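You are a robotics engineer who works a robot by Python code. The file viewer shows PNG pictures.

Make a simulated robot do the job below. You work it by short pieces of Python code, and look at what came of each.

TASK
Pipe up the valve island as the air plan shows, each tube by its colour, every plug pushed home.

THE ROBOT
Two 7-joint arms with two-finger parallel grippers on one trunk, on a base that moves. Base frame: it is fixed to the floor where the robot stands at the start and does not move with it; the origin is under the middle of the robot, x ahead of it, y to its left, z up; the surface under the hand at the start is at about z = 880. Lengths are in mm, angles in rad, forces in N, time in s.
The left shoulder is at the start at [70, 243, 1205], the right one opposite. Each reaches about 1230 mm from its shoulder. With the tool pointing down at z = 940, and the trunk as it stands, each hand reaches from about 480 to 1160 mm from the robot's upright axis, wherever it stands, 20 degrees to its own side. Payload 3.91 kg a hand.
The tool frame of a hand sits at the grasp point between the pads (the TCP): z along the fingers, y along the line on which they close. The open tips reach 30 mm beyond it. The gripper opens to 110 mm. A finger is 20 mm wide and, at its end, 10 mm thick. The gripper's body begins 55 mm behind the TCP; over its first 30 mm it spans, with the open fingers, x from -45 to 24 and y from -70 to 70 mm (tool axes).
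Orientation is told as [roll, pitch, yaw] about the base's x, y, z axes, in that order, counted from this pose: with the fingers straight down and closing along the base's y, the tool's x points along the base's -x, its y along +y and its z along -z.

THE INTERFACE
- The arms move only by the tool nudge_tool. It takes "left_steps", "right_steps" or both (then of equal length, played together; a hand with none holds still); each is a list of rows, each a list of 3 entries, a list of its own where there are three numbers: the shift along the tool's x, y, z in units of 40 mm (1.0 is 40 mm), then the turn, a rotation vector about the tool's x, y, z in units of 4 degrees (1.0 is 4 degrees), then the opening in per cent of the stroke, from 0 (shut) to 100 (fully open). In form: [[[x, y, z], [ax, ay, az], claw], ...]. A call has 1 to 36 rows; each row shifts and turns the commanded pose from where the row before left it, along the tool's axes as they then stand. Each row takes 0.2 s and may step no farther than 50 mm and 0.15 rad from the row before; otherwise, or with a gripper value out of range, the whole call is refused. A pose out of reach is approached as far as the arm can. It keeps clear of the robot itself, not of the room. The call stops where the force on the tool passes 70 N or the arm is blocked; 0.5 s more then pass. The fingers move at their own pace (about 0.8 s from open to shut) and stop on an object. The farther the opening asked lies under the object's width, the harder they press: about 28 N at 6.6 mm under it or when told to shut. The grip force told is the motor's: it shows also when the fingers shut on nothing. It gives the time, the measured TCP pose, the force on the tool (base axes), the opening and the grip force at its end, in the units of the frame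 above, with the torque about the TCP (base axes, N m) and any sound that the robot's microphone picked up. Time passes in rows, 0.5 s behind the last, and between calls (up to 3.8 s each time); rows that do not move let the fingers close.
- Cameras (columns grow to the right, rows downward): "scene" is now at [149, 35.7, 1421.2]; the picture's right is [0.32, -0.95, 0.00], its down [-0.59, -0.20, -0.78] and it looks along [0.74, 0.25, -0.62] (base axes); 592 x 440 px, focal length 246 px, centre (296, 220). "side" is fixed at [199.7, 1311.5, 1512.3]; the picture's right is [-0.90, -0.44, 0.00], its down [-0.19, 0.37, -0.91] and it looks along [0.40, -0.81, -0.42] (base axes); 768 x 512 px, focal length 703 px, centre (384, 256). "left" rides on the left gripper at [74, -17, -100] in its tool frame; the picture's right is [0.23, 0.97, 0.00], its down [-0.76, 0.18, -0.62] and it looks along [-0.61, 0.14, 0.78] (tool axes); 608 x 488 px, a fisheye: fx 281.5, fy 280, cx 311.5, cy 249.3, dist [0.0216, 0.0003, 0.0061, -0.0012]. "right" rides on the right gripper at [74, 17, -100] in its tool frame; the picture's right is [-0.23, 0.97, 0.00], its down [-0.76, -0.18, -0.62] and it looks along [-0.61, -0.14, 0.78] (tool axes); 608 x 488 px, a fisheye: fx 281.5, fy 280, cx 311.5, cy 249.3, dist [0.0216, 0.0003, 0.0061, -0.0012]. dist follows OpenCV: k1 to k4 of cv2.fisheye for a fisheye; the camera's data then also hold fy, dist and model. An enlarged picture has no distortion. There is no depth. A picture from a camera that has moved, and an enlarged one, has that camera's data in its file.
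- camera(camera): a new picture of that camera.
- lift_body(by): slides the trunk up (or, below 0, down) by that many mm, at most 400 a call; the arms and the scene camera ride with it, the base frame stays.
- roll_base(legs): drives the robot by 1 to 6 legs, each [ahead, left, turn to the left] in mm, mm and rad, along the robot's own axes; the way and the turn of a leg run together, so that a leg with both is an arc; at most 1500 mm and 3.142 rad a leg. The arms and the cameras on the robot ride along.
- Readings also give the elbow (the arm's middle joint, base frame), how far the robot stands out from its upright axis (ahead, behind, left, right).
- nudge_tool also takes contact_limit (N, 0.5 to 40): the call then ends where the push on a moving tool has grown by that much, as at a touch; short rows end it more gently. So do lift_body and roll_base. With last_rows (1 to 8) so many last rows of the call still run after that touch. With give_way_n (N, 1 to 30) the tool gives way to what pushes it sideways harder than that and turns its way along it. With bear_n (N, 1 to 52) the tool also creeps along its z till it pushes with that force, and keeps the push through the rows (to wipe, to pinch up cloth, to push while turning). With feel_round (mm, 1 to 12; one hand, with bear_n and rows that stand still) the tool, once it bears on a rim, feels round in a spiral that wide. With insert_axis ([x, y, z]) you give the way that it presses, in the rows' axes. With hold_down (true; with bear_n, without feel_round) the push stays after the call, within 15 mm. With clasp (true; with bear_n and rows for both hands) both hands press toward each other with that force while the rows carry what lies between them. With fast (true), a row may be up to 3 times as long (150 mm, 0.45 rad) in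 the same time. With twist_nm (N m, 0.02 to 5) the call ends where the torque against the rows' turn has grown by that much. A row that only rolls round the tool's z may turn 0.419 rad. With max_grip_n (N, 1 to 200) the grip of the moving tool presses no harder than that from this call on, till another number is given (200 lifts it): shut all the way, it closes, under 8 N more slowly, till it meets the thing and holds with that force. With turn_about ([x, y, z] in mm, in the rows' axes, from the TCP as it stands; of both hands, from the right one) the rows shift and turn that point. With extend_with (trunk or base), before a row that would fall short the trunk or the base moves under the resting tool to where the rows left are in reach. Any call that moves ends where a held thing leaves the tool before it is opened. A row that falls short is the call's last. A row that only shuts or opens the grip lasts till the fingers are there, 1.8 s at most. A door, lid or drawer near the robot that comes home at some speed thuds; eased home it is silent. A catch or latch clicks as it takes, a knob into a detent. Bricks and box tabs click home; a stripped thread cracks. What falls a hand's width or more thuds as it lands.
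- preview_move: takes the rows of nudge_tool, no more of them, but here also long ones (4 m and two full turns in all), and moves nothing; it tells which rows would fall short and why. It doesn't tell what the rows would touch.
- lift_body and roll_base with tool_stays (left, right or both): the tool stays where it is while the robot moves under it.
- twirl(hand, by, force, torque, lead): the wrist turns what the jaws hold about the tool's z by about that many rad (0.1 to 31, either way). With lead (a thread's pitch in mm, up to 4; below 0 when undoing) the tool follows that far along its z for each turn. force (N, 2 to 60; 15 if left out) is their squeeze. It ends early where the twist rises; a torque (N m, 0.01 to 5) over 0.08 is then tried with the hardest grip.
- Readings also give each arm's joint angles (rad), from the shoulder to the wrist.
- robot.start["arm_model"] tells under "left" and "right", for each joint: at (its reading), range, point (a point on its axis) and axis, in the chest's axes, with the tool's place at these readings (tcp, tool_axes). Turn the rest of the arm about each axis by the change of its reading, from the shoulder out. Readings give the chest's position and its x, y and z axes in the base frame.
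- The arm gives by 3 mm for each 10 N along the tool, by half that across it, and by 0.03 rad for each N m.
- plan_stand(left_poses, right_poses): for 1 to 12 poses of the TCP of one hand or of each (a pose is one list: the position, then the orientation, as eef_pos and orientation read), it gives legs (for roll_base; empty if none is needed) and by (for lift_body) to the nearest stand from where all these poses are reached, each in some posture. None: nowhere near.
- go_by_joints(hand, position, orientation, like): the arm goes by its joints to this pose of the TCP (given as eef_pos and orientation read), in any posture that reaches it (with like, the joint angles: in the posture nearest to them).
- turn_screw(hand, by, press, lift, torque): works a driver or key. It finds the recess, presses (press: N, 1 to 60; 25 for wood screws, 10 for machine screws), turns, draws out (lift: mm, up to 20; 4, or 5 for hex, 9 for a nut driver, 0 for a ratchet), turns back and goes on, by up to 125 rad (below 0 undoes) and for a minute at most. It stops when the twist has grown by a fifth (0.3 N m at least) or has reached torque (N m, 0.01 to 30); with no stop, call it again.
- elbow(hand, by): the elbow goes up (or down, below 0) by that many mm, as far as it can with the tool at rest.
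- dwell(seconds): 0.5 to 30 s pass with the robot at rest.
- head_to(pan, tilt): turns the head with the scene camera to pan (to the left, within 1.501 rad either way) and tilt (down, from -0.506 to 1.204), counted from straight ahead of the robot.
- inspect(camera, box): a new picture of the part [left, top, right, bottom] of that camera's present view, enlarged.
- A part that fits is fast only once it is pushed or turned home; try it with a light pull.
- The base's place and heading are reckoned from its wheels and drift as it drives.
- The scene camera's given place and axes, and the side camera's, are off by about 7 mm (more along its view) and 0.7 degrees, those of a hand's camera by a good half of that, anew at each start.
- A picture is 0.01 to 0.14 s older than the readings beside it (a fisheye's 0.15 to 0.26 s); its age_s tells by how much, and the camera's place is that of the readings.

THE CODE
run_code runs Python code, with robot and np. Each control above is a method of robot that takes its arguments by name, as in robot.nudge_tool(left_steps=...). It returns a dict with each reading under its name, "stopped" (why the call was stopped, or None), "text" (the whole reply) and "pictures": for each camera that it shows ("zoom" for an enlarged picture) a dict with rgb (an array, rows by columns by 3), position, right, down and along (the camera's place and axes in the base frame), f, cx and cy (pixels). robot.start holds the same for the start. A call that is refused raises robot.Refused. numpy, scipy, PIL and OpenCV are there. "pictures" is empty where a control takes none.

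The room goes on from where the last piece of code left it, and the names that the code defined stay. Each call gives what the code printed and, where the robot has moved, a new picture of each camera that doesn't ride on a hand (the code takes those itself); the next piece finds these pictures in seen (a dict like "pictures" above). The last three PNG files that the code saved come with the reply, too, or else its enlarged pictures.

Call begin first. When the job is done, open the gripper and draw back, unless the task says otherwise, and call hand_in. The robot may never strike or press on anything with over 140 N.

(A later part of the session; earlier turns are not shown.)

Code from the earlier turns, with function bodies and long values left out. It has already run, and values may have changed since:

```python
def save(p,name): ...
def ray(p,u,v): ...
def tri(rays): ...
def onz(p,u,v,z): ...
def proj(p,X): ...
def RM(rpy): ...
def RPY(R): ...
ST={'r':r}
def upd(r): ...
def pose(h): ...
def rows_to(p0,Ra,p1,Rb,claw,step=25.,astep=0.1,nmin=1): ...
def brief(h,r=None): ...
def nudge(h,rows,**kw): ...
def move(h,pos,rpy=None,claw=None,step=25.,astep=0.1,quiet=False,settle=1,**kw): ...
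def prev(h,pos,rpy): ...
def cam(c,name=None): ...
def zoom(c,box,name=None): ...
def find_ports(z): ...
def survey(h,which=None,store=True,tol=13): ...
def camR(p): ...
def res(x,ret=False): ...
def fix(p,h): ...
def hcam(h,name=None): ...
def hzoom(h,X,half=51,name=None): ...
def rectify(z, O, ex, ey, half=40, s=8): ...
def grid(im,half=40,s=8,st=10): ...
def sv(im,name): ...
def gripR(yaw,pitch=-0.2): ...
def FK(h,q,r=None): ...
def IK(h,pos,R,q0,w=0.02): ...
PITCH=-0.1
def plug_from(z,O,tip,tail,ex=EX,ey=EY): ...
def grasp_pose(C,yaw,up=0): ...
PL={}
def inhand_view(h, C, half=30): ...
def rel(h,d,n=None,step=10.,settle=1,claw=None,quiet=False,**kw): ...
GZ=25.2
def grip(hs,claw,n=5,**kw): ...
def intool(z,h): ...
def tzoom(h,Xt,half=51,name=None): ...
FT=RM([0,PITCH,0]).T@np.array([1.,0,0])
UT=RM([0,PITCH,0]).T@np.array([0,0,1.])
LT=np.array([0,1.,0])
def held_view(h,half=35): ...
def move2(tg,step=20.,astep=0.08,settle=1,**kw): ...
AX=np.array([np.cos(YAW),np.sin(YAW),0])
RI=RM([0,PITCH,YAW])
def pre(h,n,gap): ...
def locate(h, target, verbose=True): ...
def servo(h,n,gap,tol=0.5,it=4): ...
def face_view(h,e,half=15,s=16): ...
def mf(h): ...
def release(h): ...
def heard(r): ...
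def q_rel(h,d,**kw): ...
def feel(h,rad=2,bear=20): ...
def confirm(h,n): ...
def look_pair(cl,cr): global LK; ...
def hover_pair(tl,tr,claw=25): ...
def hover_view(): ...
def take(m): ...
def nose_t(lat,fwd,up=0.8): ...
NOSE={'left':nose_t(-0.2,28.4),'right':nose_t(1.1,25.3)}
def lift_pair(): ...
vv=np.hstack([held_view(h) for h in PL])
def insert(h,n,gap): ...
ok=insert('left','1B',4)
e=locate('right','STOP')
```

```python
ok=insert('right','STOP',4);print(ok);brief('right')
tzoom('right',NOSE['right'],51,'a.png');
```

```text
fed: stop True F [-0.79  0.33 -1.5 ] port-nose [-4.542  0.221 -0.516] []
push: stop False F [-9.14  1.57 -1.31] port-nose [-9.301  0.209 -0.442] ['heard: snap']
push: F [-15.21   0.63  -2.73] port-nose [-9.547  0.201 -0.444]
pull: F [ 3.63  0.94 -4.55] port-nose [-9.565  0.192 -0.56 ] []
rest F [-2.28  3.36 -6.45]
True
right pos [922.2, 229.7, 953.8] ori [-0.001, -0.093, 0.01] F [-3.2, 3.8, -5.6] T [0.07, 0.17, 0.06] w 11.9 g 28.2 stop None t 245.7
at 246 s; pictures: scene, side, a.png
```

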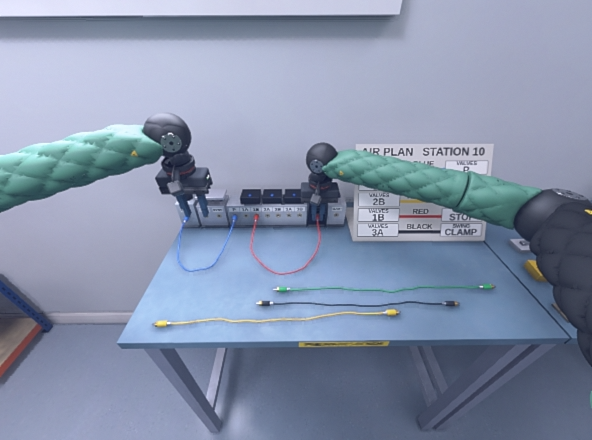

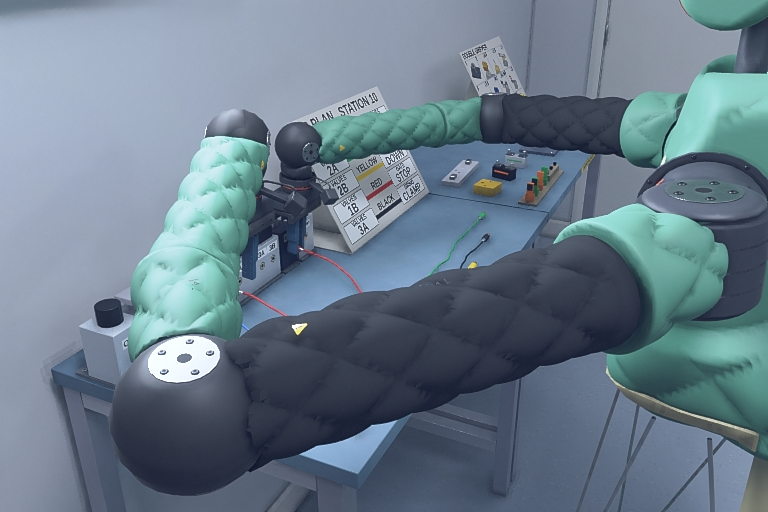

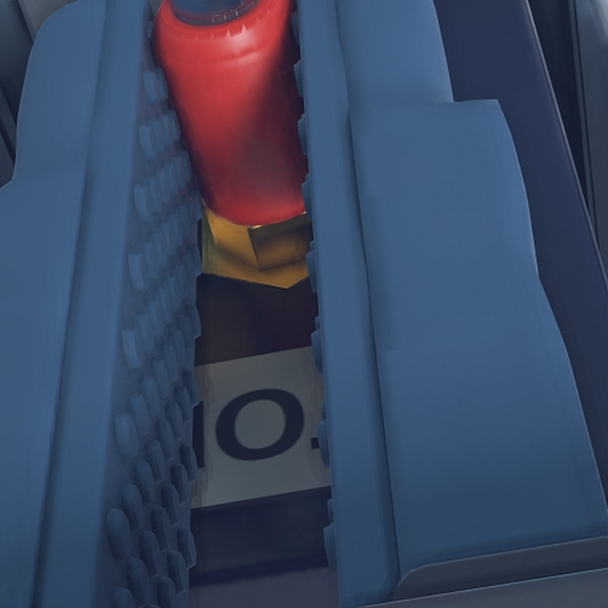

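```python
q_rel('right',[0,0.5,-1.2],settle=1)
release('right')
move('right',[760,80,1060],[0,PITCH,-0.6],claw=32,step=30)
look_pair((671,331),(678,-197))
```

```text
right pos [921.3, 227.8, 952.5] ori [0.006, -0.101, 0.01] F [-0.1, 0.9, 0.6] T [-0.02, 0.01, 0.03] w 22.7 g 0.1 stop None t 248.5
    ["right joints allow a turn about the tool's z of: [5.236, -0.873]"]
right pos [883.3, 229.3, 1042.2] ori [0.006, -0.101, 0.01] F [0.0, 0.2, -0.1] T [-0.02, -0.02, 0.02] w 22.7 g 0.0 stop None t 252.1
    ["right joints allow a turn about the tool's z of: [5.061, -1.047]"]
right pos [758.3, 80.5, 1060.4] ori [-0.002, -0.099, -0.602] F [0.2, 0.2, 0.3] T [-0.01, 0.01, -0.02] w 35.5 g 0.0 stop None t 254.7
    ["right joints allow a turn about the tool's z of: [4.363, -1.571]"]
left pos [672.1, 330.5, 1038.8] ori [0.0, -0.104, 1.565] F [-0.2, -0.1, 0.1] T [-0.03, 0.0, 0.02] w 35.6 g 0.1 stop None t 259.3
    ["left joints allow a turn about the tool's z of: [2.967, -2.967]", "right joints allow a turn about the tool's z of: [3.84, -2.094]"]
right pos [679.9, -197.1, 1040.0] ori [0.001, -0.103, -1.572] F [0.5, 0.0, 0.4] T [0.03, 0.06, -0.01] w 35.5 g 0.0 stop None t 259.3
    ["left joints allow a turn about the tool's z of: [2.967, -2.967]", "right joints allow a turn about the tool's z of: [3.84, -2.094]"]
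left pos [668.8, 332.2, 965.0] ori [0.001, -0.098, 1.567] F [-0.7, -0.4, 0.4] T [0.04, -0.01, -0.01] w 35.6 g 0.0 stop None t 260.7
    ["left joints allow a turn about the tool's z of: [2.967, -2.967]", "right joints allow a turn about the tool's z of: [3.84, -2.094]"]
right pos [677.4, -199.5, 965.9] ori [0.001, -0.103, -1.572] F [0.2, -1.0, 0.2] T [0.01, 0.03, -0.04] w 35.5 g 0.1 stop None t 260.7
    ["left joints allow a turn about the tool's z of: [2.967, -2.967]", "right joints allow a turn about the tool's z of: [3.84, -2.094]"]
at 261 s; pictures: scene, side, a.png
```

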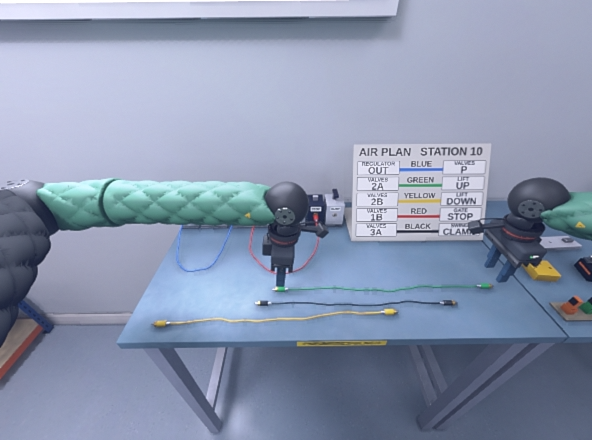

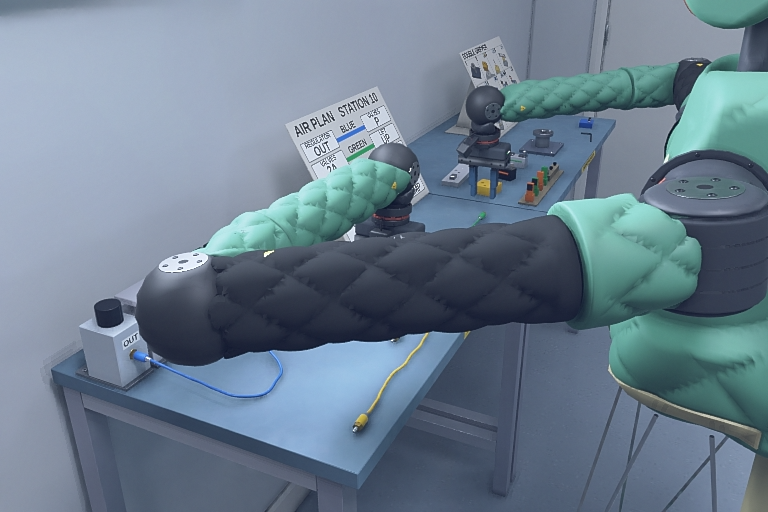

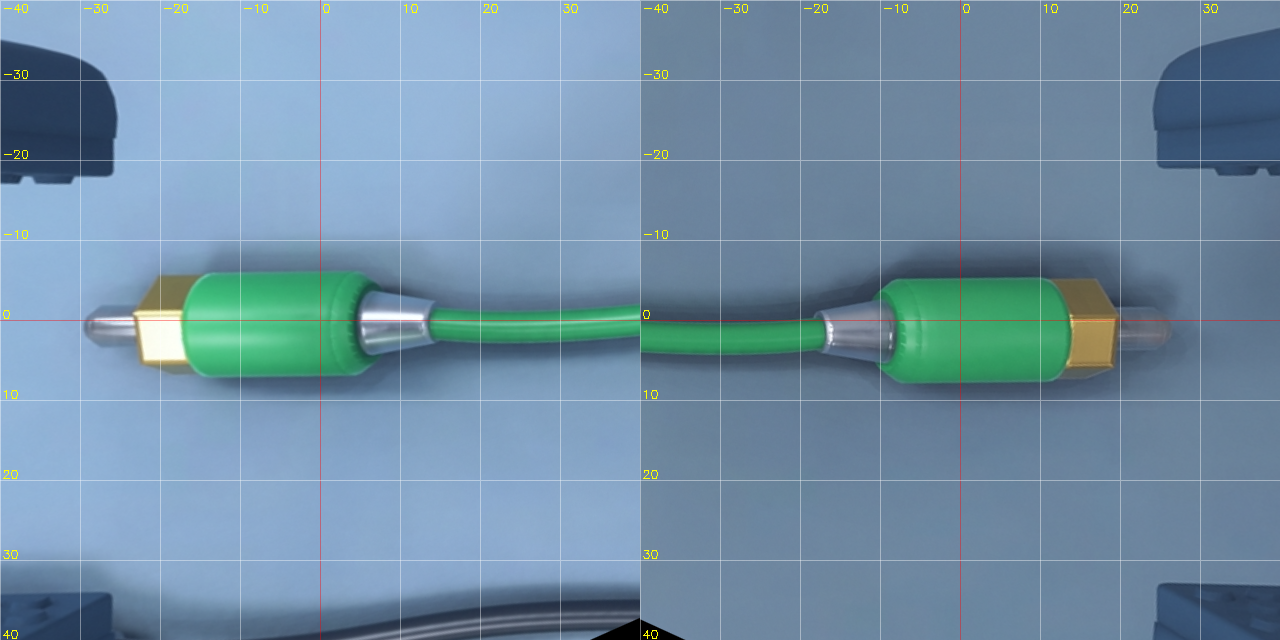

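```python
hover_pair([(-29.5,0.8),(14.3,0.2)],[(26.4,0.9),(-17.6,1.5)])
```

```text
{'left': (array([670.551, 334.9  , 886.5  ]), 1.5844941001677604, np.float64(43.80410939626556)), 'right': (array([ 676.75, -197.7 ,  886.5 ]), -1.5571608082933937, np.float64(44.004090718932034))}
left pos [672.0, 330.2, 945.8] ori [0.003, -0.098, 1.589] F [0.1, 0.7, 0.6] T [0.01, 0.02, 0.01] w 27.4 g 0.0 stop None t 261.7
    ["left joints allow a turn about the tool's z of: [2.967, -2.967]", "right joints allow a turn about the tool's z of: [3.84, -2.094]"]
right pos [675.2, -193.7, 945.2] ori [-0.002, -0.096, -1.557] F [-0.2, 0.8, 0.4] T [0.02, -0.05, -0.01] w 27.8 g 0.1 stop None t 261.7
    ["left joints allow a turn about the tool's z of: [2.967, -2.967]", "right joints allow a turn about the tool's z of: [3.84, -2.094]"]
left pos [669.3, 331.9, 925.7] ori [-0.005, -0.1, 1.59] F [0.4, 0.3, -0.5] T [-0.02, 0.0, 0.02] w 27.4 g 0.0 stop None t 263.0
    ["left joints allow a turn about the tool's z of: [2.967, -2.967]", "right joints allow a turn about the tool's z of: [3.84, -2.094]"]
right pos [675.7, -191.9, 926.4] ori [-0.004, -0.096, -1.557] F [0.6, 0.6, -0.6] T [0.0, 0.0, -0.01] w 27.8 g 0.1 stop None t 263.0
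    ["left joints allow a turn about the tool's z of: [2.967, -2.967]", "right joints allow a turn about the tool's z of: [3.84, -2.094]"]
at 263 s; pictures: scene, side, a.png
```

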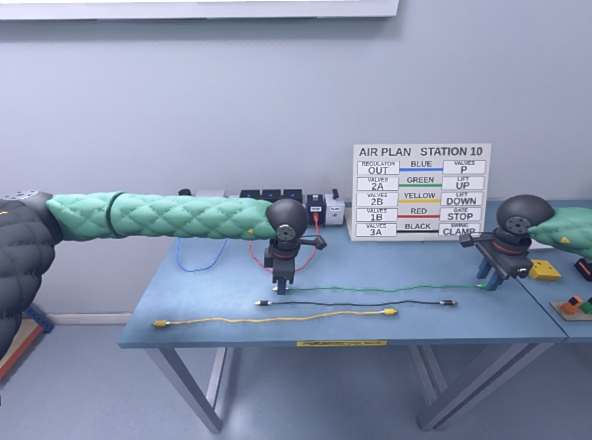

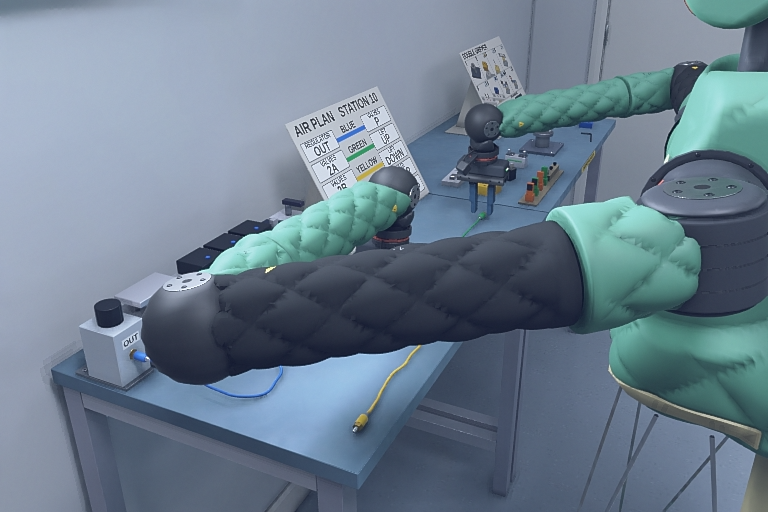

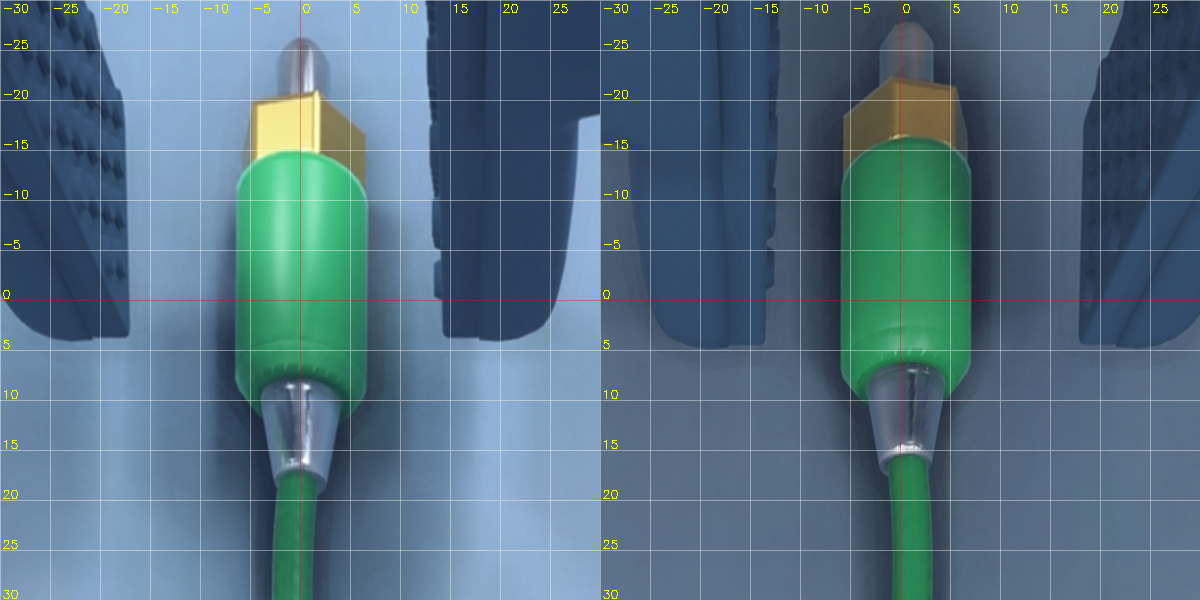

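```python
MID={'left':-0.4,'right':1.2}
take({'left':(0.1,26.2),'right':(0.6,27.5)})
lift_pair()
move2({'left':([700,360,1100],[0,PITCH,0.9]),'right':([700,-60,1100],[0,PITCH,-0.9])})
move2({'left':([740,610,1110],RI),'right':([740,345,1110],RI)})
sv(np.hstack([held_view(h) for h in PL]),'b.png')
```

```text
left touch True 911.2
right touch True 911.9
left pos [670.6, 330.1, 910.0] ori [-0.003, -0.102, 1.59] F [0.4, -0.1, 0.4] T [-0.03, 0.0, 0.0] w 11.5 g 28.2 stop None t 275.4
    ["left joints allow a turn about the tool's z of: [2.967, -2.967]", "right joints allow a turn about the tool's z of: [3.84, -2.094]"]
right pos [676.1, -193.1, 910.8] ori [-0.006, -0.093, -1.558] F [0.5, 0.6, -0.3] T [0.0, -0.02, 0.03] w 11.6 g 27.4 stop None t 275.4
    ["left joints allow a turn about the tool's z of: [2.967, -2.967]", "right joints allow a turn about the tool's z of: [3.84, -2.094]"]
left pos [669.4, 320.4, 965.8] ori [-0.003, -0.102, 1.59] F [0.1, 0.3, 0.1] T [-0.02, -0.02, -0.01] w 11.5 g 28.3 stop None t 277.0
    ["left joints allow a turn about the tool's z of: [2.967, -2.967]", "right joints allow a turn about the tool's z of: [3.84, -2.094]"]
right pos [677.1, -182.9, 965.8] ori [-0.004, -0.094, -1.555] F [-0.3, -0.5, 0.1] T [-0.01, 0.01, -0.01] w 11.6 g 28.1 stop None t 277.0
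    ["left joints allow a turn about the tool's z of: [2.967, -2.967]", "right joints allow a turn about the tool's z of: [3.84, -2.094]"]
left pos [700.7, 361.5, 1101.0] ori [0.0, -0.103, 0.903] F [-0.6, -0.3, 0.0] T [0.03, 0.0, -0.01] w 11.5 g 28.7 stop None t 279.7
    ["left joints allow a turn about the tool's z of: [2.269, -3.665]", "right joints allow a turn about the tool's z of: [4.189, -1.745]"]
right pos [698.8, -61.0, 1098.8] ori [-0.001, -0.106, -0.902] F [-0.2, 0.7, 0.2] T [-0.01, 0.02, 0.0] w 11.6 g 27.8 stop None t 279.7
    ["left joints allow a turn about the tool's z of: [2.269, -3.665]", "right joints allow a turn about the tool's z of: [4.189, -1.745]"]
left pos [739.9, 608.1, 1108.1] ori [-0.009, -0.099, 0.007] F [0.0, 0.1, 0.7] T [0.0, -0.01, -0.01] w 11.5 g 27.7 stop None t 285.3
    ["left joints allow a turn about the tool's z of: [0.873, -5.061]", "right joints allow a turn about the tool's z of: [4.538, -1.396]"]
right pos [740.0, 344.6, 1112.6] ori [0.005, -0.099, 0.005] F [0.1, 0.1, 0.5] T [0.03, 0.03, 0.02] w 11.6 g 27.7 stop None t 285.3
    ["left joints allow a turn about the tool's z of: [0.873, -5.061]", "right joints allow a turn about the tool's z of: [4.538, -1.396]"]
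at 285 s; pictures: scene, side, a.png, b.png
```

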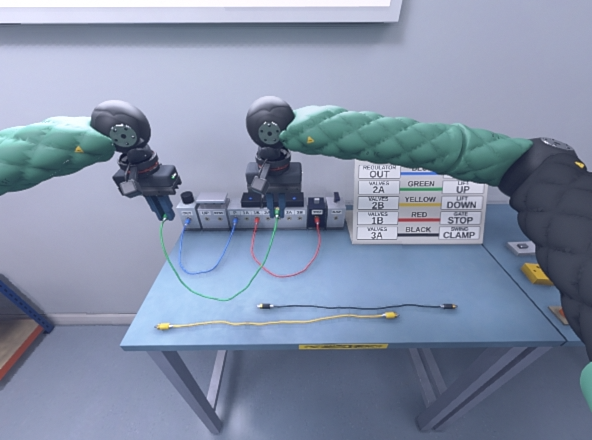

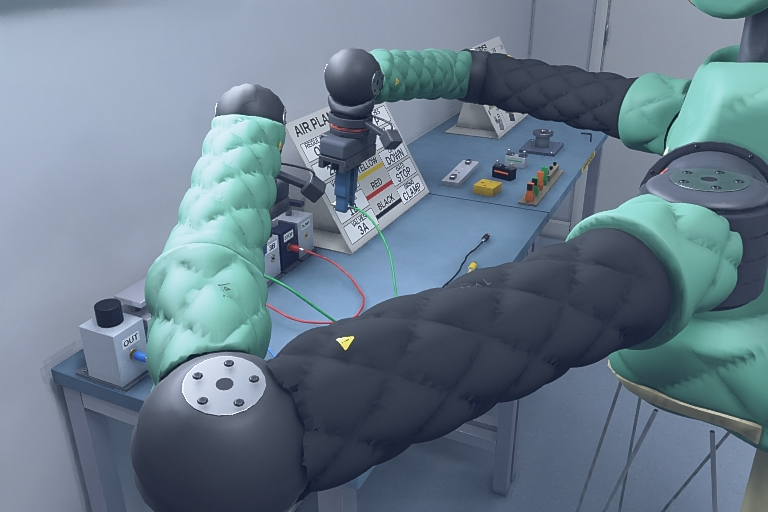

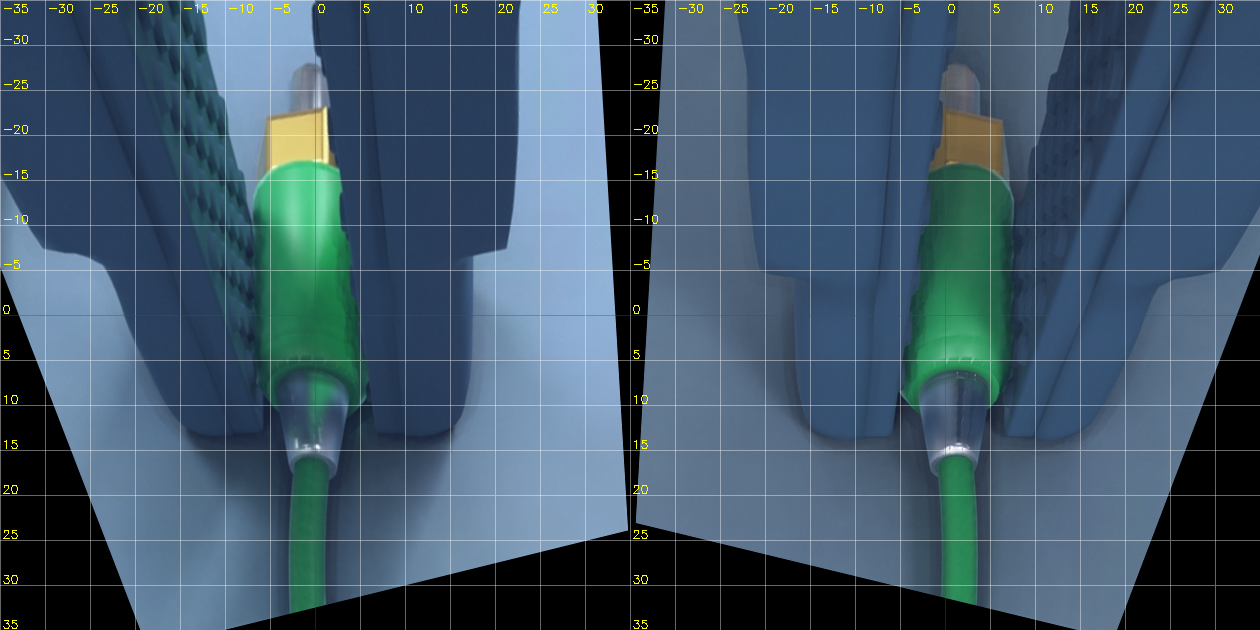

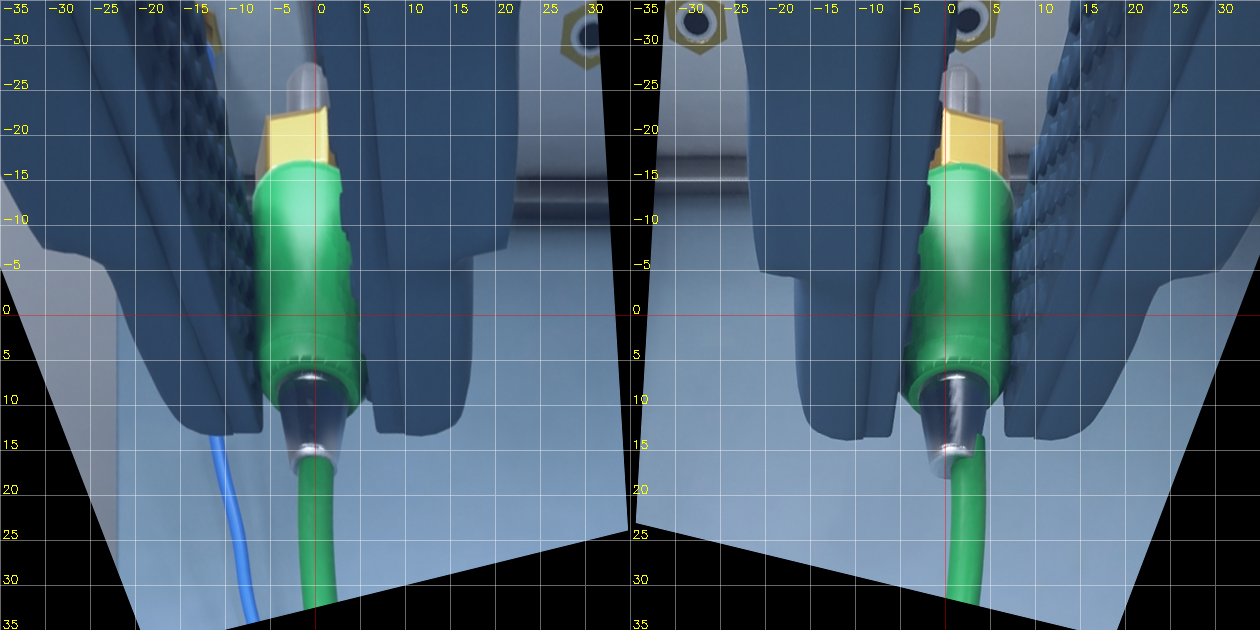

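```python
NOSE={'left':nose_t(-0.2,27.9),'right':nose_t(1.1,27.8)}
move2({'left':([865,601,1010],RI),'right':([850,360,1015],RI)},step=15)
move2({'left':pre('left','UP',15),'right':([865,362,985],RI)},step=10)
e=servo('left','UP',4,tol=0.7,it=3)
e=locate('left','UP')
sv(face_view('left',e),'a.png')
if np.hypot(e[1],e[2])<1.6:
    ok=insert('left','UP',e[0]);print(ok);brief('left')
    tzoom('left',NOSE['left'],51,'b.png');
```

```text
left pos [864.7, 601.3, 1010.3] ori [-0.001, -0.104, 0.007] F [-0.4, 0.0, 0.3] T [0.0, 0.01, 0.04] w 11.5 g 27.9 stop None t 288.3
    ["left joints allow a turn about the tool's z of: [0.698, -5.236]", "right joints allow a turn about the tool's z of: [4.887, -1.222]"]
right pos [850.5, 360.8, 1015.0] ori [-0.009, -0.104, 0.005] F [-0.1, 0.3, -0.9] T [0.0, -0.04, -0.01] w 11.6 g 28.0 stop None t 288.3
    ["left joints allow a turn about the tool's z of: [0.698, -5.236]", "right joints allow a turn about the tool's z of: [4.887, -1.222]"]
left pos [892.5, 602.0, 951.7] ori [0.005, -0.104, 0.006] F [-0.4, -0.5, 0.0] T [-0.02, 0.01, 0.0] w 11.5 g 28.0 stop None t 290.3
    ["left joints allow a turn about the tool's z of: [0.698, -5.236]", "right joints allow a turn about the tool's z of: [4.887, -1.222]"]
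right pos [864.7, 363.8, 985.4] ori [0.0, -0.102, 0.005] F [0.1, 0.3, -0.3] T [0.01, -0.01, 0.0] w 11.6 g 27.7 stop None t 290.3
    ["left joints allow a turn about the tool's z of: [0.698, -5.236]", "right joints allow a turn about the tool's z of: [4.887, -1.222]"]
left UP seen ['DOWN', '1A'] dp [ 1.058 -0.736  0.149] ori [ 0.007 -0.104  0.005] port-nose [13.789 -0.997  0.569] res 0.27
left UP seen ['DOWN', '1A'] dp [ 0.628 -0.29  -0.147] ori [ 0.007 -0.104  0.005] port-nose [ 4.526 -0.185 -1.033] res 0.22
left UP seen ['DOWN', '1A'] dp [ 0.336  0.077 -0.828] ori [ 0.007 -0.104  0.005] port-nose [ 4.321 -0.162 -0.25 ] res 0.24
left UP seen ['DOWN', '1A'] dp [ 0.33   0.078 -0.825] ori [ 0.007 -0.104  0.005] port-nose [ 4.326 -0.162 -0.253] res 0.23
fed: stop True F [0.56 0.96 1.34] port-nose [-1.039  0.248  0.623] []
fed: stop True F [-0.14  1.12 -0.9 ] port-nose [-0.69   0.367  0.403] []
fed: stop True F [-0.29  0.82 -0.16] port-nose [-5.254  0.06   0.334] []
push: stop False F [-9.16  0.91  0.43] port-nose [-9.739  0.014  0.31 ] ['heard: snap']
push: F [-19.68   1.92  -0.62] port-nose [-10.23   -0.035   0.361]
pull: F [ 2.64  3.24 -0.37] port-nose [-10.159  -0.06    0.262] []
rest F [-0.21  3.25 -2.38]
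True
left pos [917.2, 601.3, 952.2] ori [0.009, -0.091, 0.008] F [-1.0, 3.1, -2.1] T [0.06, 0.06, 0.06] w 11.5 g 27.3 stop None t 309.7
at 310 s; pictures: scene, side, a.png, b.png
```

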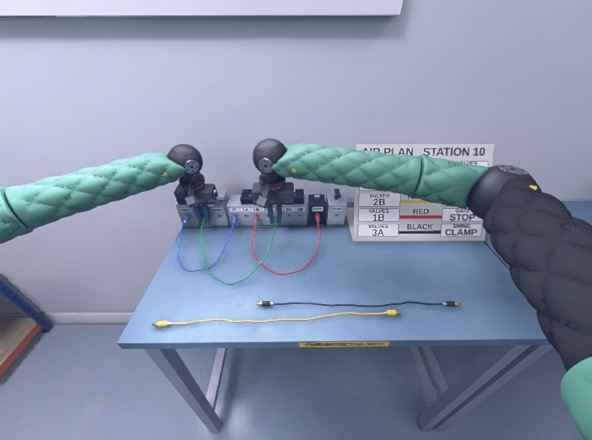

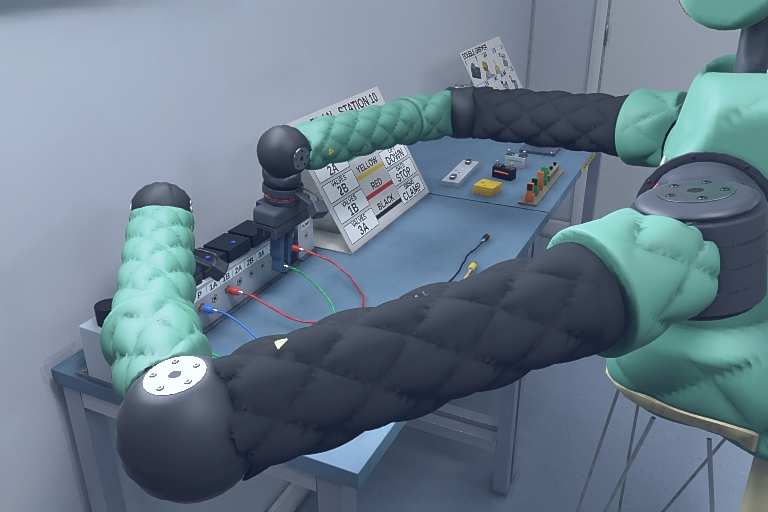

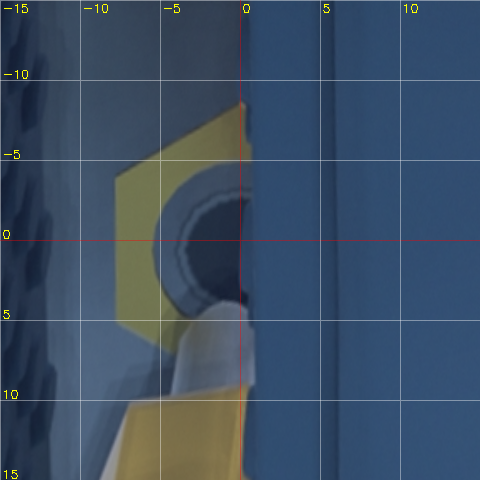

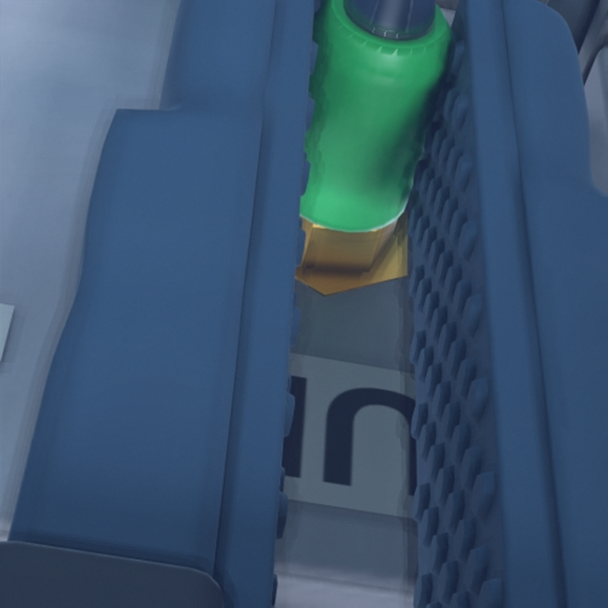

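```python
release('left')
move('left',[800,700,1060],[0,PITCH,0],claw=32)
P_,R_=pre('right','2A',15)
move('right',P_+[0,0,25],R_,step=10)
move('right',P_,R_,step=6)
e=servo('right','2A',4,tol=0.7,it=3)
e=locate('right','2A')
sv(face_view('right',e),'a.png');cam('right','b.png');
```

```text
left pos [919.3, 599.7, 954.1] ori [0.006, -0.097, 0.005] F [0.1, -0.6, 0.2] T [-0.01, 0.0, 0.01] w 22.6 g 0.2 stop None t 310.9
    ["left joints allow a turn about the tool's z of: [0.698, -5.411]"]
left pos [877.1, 601.2, 1044.1] ori [0.006, -0.097, 0.005] F [0.0, 0.4, -0.2] T [0.01, 0.01, 0.01] w 22.6 g 0.0 stop None t 314.6
    ["left joints allow a turn about the tool's z of: [0.698, -5.236]"]
left pos [799.4, 699.4, 1058.2] ori [0.0, -0.099, -0.001] F [0.7, 0.1, 0.3] T [-0.01, -0.03, 0.04] w 35.6 g 0.0 stop None t 316.4
    ["left joints allow a turn about the tool's z of: [0.524, -5.236]"]
right pos [892.8, 397.4, 978.8] ori [-0.002, -0.102, 0.005] F [-0.5, -0.1, -0.3] T [-0.03, -0.02, 0.01] w 11.6 g 27.7 stop None t 317.8
    ["right joints allow a turn about the tool's z of: [4.887, -1.047]"]
right pos [894.1, 397.2, 951.8] ori [-0.001, -0.103, 0.004] F [0.2, -0.6, -1.2] T [0.0, 0.02, -0.03] w 11.6 g 28.0 stop None t 319.1
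    ["right joints allow a turn about the tool's z of: [5.061, -1.047]"]
right 2A seen ['1A', '3B', '3A', 'DOWN', 'CLAMP'] dp [0.534 0.183 4.6  ] ori [ 0.001 -0.103  0.005] port-nose [14.013 -1.475 -3.813] res 0.22
right 2A seen ['1A', '3A', '3B', 'CLAMP'] dp [1.31  0.505 0.034] ori [ 0.001 -0.103  0.005] port-nose [ 4.95  -0.11   4.059] res 0.24
right 2A seen ['3A', '1A', '3B', 'CLAMP'] dp [ 1.001  1.644 -0.698] ori [ 0.001 -0.103  0.005] port-nose [ 3.964  0.234 -0.206] res 0.2
right 2A seen ['3A', '1A', '3B', 'CLAMP'] dp [ 1.002  1.642 -0.697] ori [ 0.001 -0.103  0.005] port-nose [ 3.963  0.236 -0.208] res 0.2
at 321 s; pictures: scene, side, a.png, b.png
```

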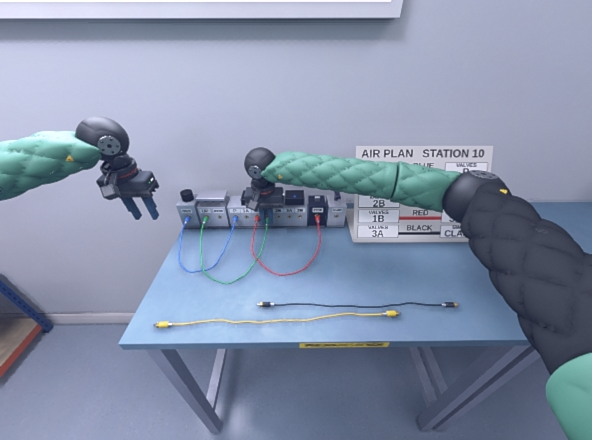

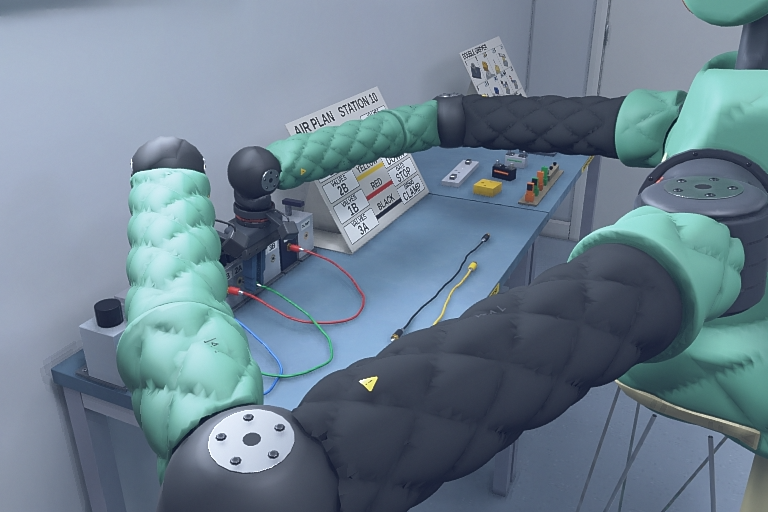

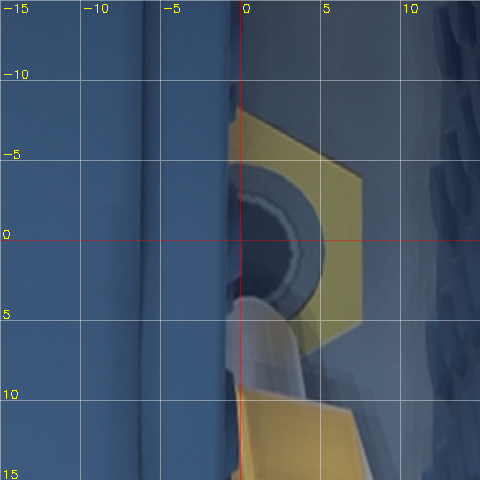

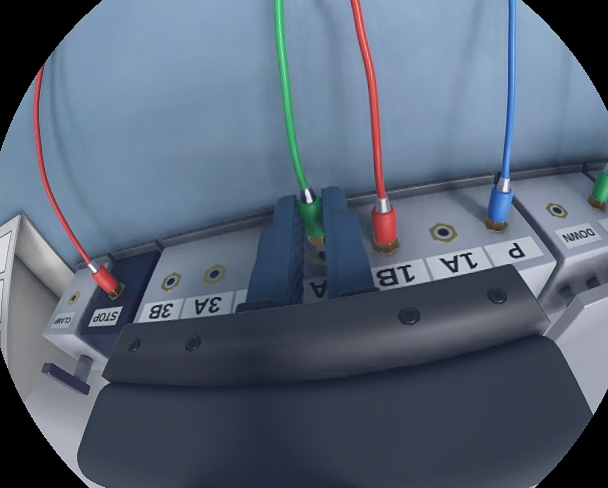

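```python
ok=insert('right','2A',4);print(ok);brief('right')
tzoom('right',NOSE['right'],51,'a.png');
```

```text
fed: stop True F [-0.97  3.29  0.91] port-nose [-4.187  0.239 -0.14 ] []
push: stop False F [-9.03  2.38 -0.94] port-nose [-9.286  0.215 -0.092] ['heard: snap']
push: F [-12.44   1.79  -0.51] port-nose [-9.719  0.197 -0.081]
pull: F [ 2.6   4.74 -0.78] port-nose [-9.707  0.22  -0.171] []
rest F [-0.2   4.27 -0.55]
True
right pos [918.2, 395.4, 953.8] ori [0.005, -0.099, 0.01] F [-0.1, 5.4, -0.9] T [0.15, 0.03, 0.09] w 11.6 g 27.9 stop None t 336.0
at 336 s; pictures: scene, side, a.png
```

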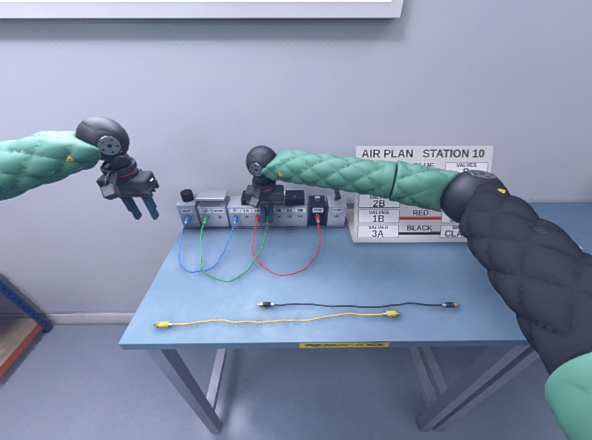

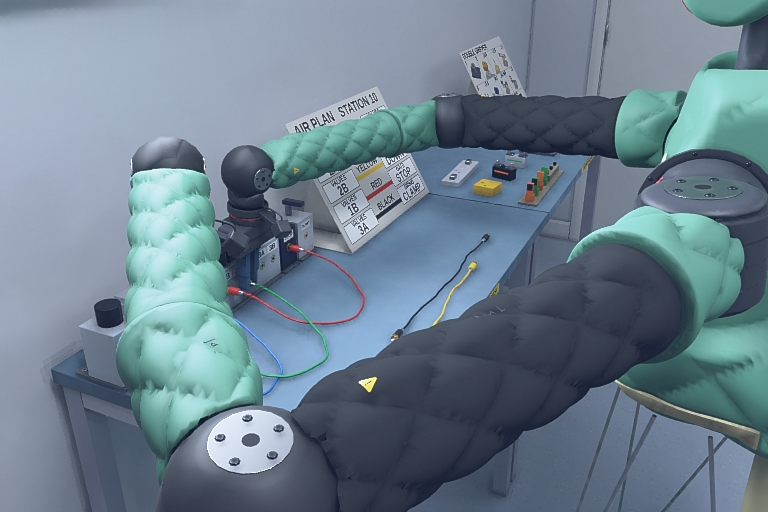

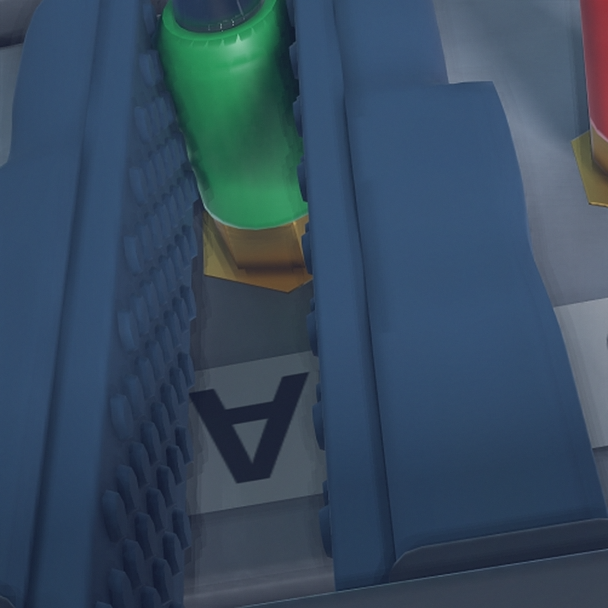

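```python
q_rel('right',[0,1.0,0],settle=1)
release('right')
move('right',[760,200,1060],[0,PITCH,-0.6],claw=32,step=30)
look_pair((575,604),(602,72))
```

```text
right pos [916.8, 394.6, 953.1] ori [0.002, -0.1, 0.011] F [0.1, -0.2, 0.1] T [0.03, 0.01, 0.05] w 22.7 g 0.1 stop None t 337.7
    ["right joints allow a turn about the tool's z of: [5.061, -1.047]"]
right pos [880.7, 395.4, 1046.4] ori [0.002, -0.1, 0.011] F [0.0, -0.3, -0.1] T [-0.02, 0.01, 0.0] w 22.7 g 0.1 stop None t 341.2
    ["right joints allow a turn about the tool's z of: [4.887, -1.047]"]
right pos [758.9, 200.2, 1055.5] ori [-0.007, -0.097, -0.603] F [0.3, -0.3, -0.8] T [0.01, 0.01, 0.02] w 35.6 g 0.1 stop None t 343.6
    ["right joints allow a turn about the tool's z of: [4.189, -1.745]"]
left pos [582.6, 606.0, 1040.1] ori [0.001, -0.101, 1.535] F [0.8, 1.3, 0.5] T [0.0, -0.01, 0.0] w 35.6 g 0.2 stop None t 347.4
    ['left hand out of reach, approached as far as the arm can: row 16 (row 16: joint 4 at its end (1 is at the shoulder); short by 7.0 mm and 0.035 rad)', "left joints allow a turn about the tool's z of: [2.618, -3.316]", "right joints allow a turn about the tool's z of: [3.142, -2.793]"]
right pos [601.9, 69.0, 1040.9] ori [0.007, -0.095, -1.572] F [-0.4, -0.5, 0.0] T [-0.01, -0.04, 0.02] w 35.6 g 0.1 stop None t 347.4
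    ['left hand out of reach, approached as far as the arm can: row 16 (row 16: joint 4 at its end (1 is at the shoulder); short by 7.0 mm and 0.035 rad)', "left joints allow a turn about the tool's z of: [2.618, -3.316]", "right joints allow a turn about the tool's z of: [3.142, -2.793]"]
left pos [581.4, 603.1, 1000.9] ori [0.009, -0.098, 1.546] F [0.4, -0.1, 0.4] T [-0.05, -0.03, -0.01] w 35.6 g 0.1 stop None t 349.2
    ['left hand out of reach, approached as far as the arm can: row 3 (row 3: joint 4 at its end (1 is at the shoulder); short by 19.0 mm and 0.017 rad)', "left joints allow a turn about the tool's z of: [2.618, -3.316]", "right joints allow a turn about the tool's z of: [3.142, -2.793]"]
right pos [600.5, 74.3, 981.7] ori [0.0, -0.099, -1.572] F [0.0, -0.2, -0.3] T [-0.01, 0.03, -0.01] w 35.6 g 0.1 stop None t 349.2
    ['left hand out of reach, approached as far as the arm can: row 3 (row 3: joint 4 at its end (1 is at the shoulder); short by 19.0 mm and 0.017 rad)', "left joints allow a turn about the tool's z of: [2.618, -3.316]", "right joints allow a turn about the tool's z of: [3.142, -2.793]"]
at 349 s; pictures: scene, side, a.png
```

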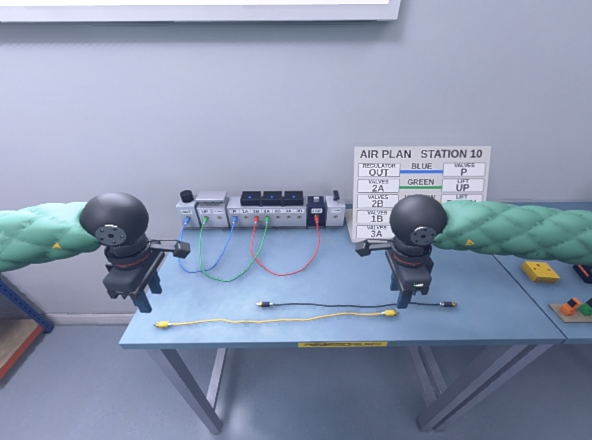

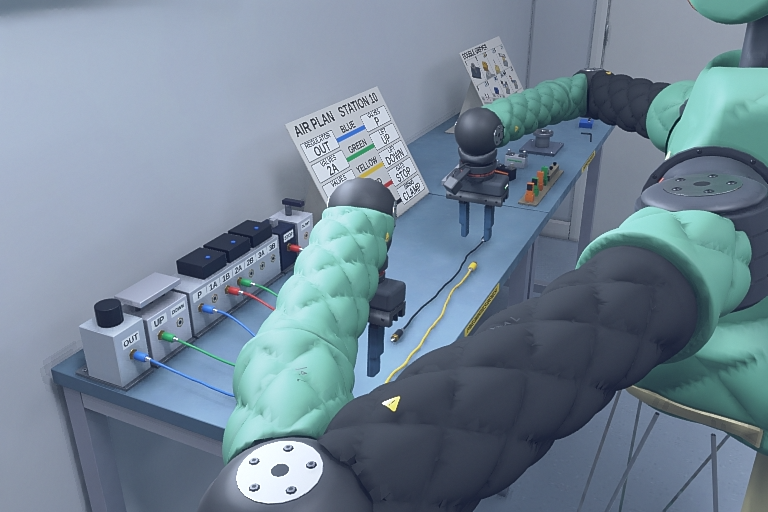

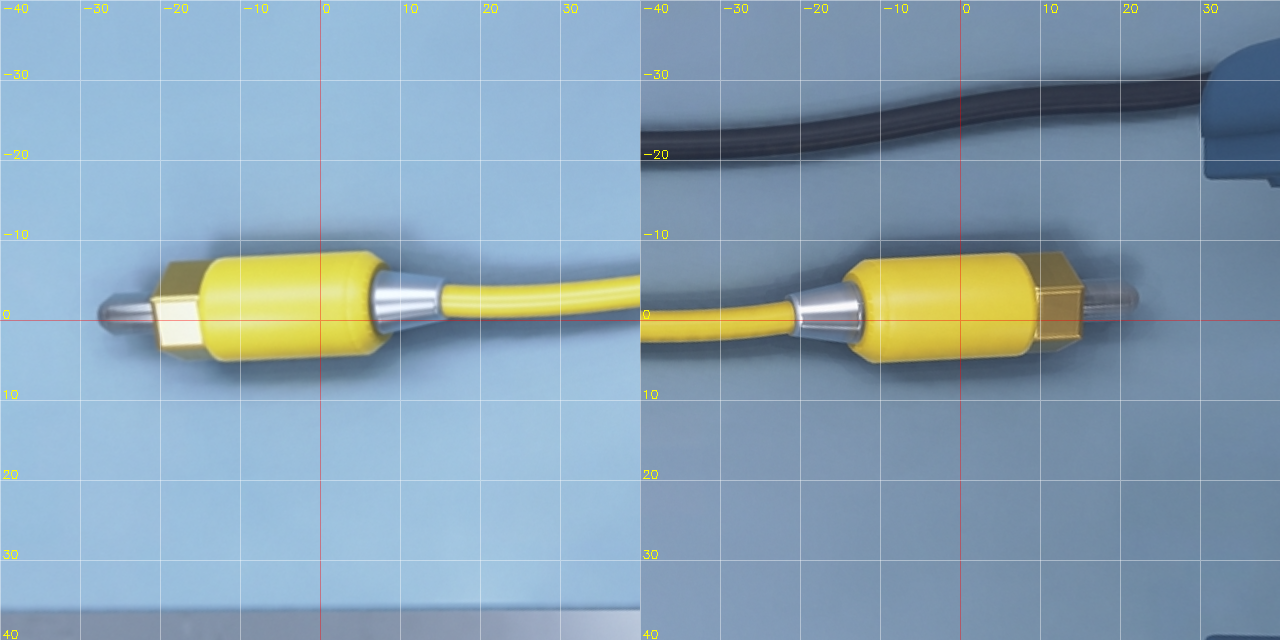

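```python
r=upd(robot.lift_body(by=120,tool_stays='both'));brief('left');brief('right');print(r['chest position'],r['left_joint angles'],r['left_elbow'],r['right_elbow'])
hover_pair([(-27.8,-0.5),(15.5,-2.7)],[(22.4,-3.0),(-21.3,-0.5)],claw=20)
print(ST['r']['left_joint angles'],ST['r']['right_joint angles'])
```

```text
left pos [579.9, 602.8, 999.9] ori [0.009, -0.099, 1.547] F [0.1, -0.3, -0.5] T [0.02, -0.02, -0.01] w 35.6 g 0.1 stop None t 351.7
right pos [600.0, 75.6, 981.8] ori [0.0, -0.099, -1.572] F [0.2, 0.2, 0.1] T [-0.01, -0.01, -0.02] w 35.6 g 0.0 stop None t 351.7
[127.5, 297.6, 1325.8] [1.227, 1.253, -1.559, 2.478, -1.918, 1.559, -0.349] [382.3, 1042.2, 1258.6] [476.5, -393.2, 1223.0]
{'left': (array([576.788, 606.455, 886.5  ]), 1.621560988179497, np.float64(43.355853122732995)), 'right': (array([603.539,  75.144, 886.5  ]), -1.513650376581621, np.float64(43.77145188361931))}
left pos [577.7, 602.8, 948.2] ori [-0.003, -0.099, 1.623] F [0.1, -0.9, 0.0] T [-0.02, -0.01, 0.02] w 21.7 g 0.1 stop None t 353.2
    ["left joints allow a turn about the tool's z of: [2.793, -3.316]", "right joints allow a turn about the tool's z of: [3.316, -2.793]"]
right pos [603.4, 76.6, 947.0] ori [0.003, -0.1, -1.509] F [0.3, 0.2, 0.6] T [0.02, -0.01, 0.0] w 21.4 g 0.1 stop None t 353.2
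    ["left joints allow a turn about the tool's z of: [2.793, -3.316]", "right joints allow a turn about the tool's z of: [3.316, -2.793]"]
left pos [577.4, 604.4, 923.5] ori [0.001, -0.101, 1.621] F [0.5, -0.7, -0.3] T [-0.01, 0.03, -0.02] w 21.7 g 0.0 stop None t 354.5
    ["left joints allow a turn about the tool's z of: [2.793, -3.316]", "right joints allow a turn about the tool's z of: [3.316, -2.793]"]
right pos [602.1, 80.7, 923.3] ori [-0.008, -0.103, -1.518] F [-0.1, -0.2, 0.9] T [0.01, 0.0, 0.0] w 21.4 g 0.1 stop None t 354.5
    ["left joints allow a turn about the tool's z of: [2.793, -3.316]", "right joints allow a turn about the tool's z of: [3.316, -2.793]"]
[1.105, 1.223, -1.611, 2.421, -2.072, 1.478, -0.269] [1.159, 1.005, -1.641, 2.374, -2.051, 1.545, -0.216]
at 355 s; pictures: scene, side, a.png
```

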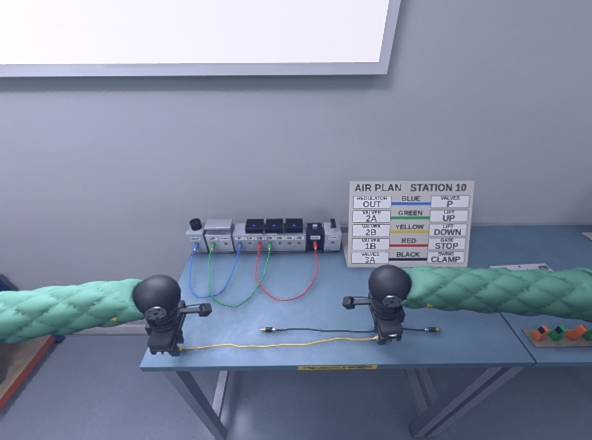

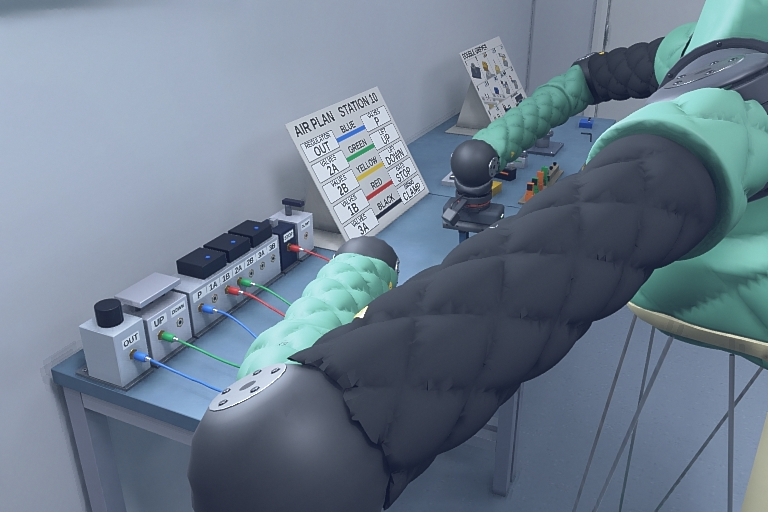

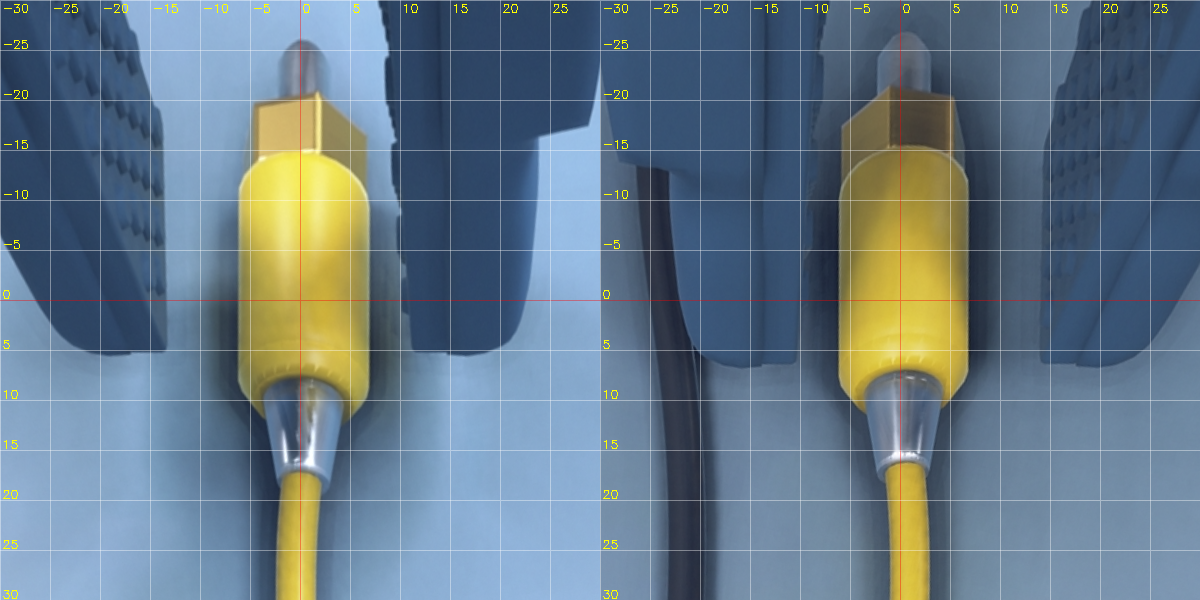

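```python
take({'left':(0.3,26.0),'right':(0.9,26.9)})
```

```text
left touch True 910.9
right touch True 914.5
left pos [578.8, 603.3, 912.7] ori [0.006, -0.1, 1.622] F [0.0, 0.5, 0.6] T [-0.02, 0.02, -0.02] w 11.9 g 28.1 stop None t 365.4
    ["left joints allow a turn about the tool's z of: [2.793, -3.316]", "right joints allow a turn about the tool's z of: [3.316, -2.967]"]
right pos [603.4, 80.3, 914.5] ori [-0.01, -0.103, -1.52] F [0.0, 0.1, 0.2] T [-0.06, 0.01, -0.02] w 11.7 g 28.3 stop None t 365.4
    ["left joints allow a turn about the tool's z of: [2.793, -3.316]", "right joints allow a turn about the tool's z of: [3.316, -2.967]"]
at 365 s; pictures: scene, side, a.png
```

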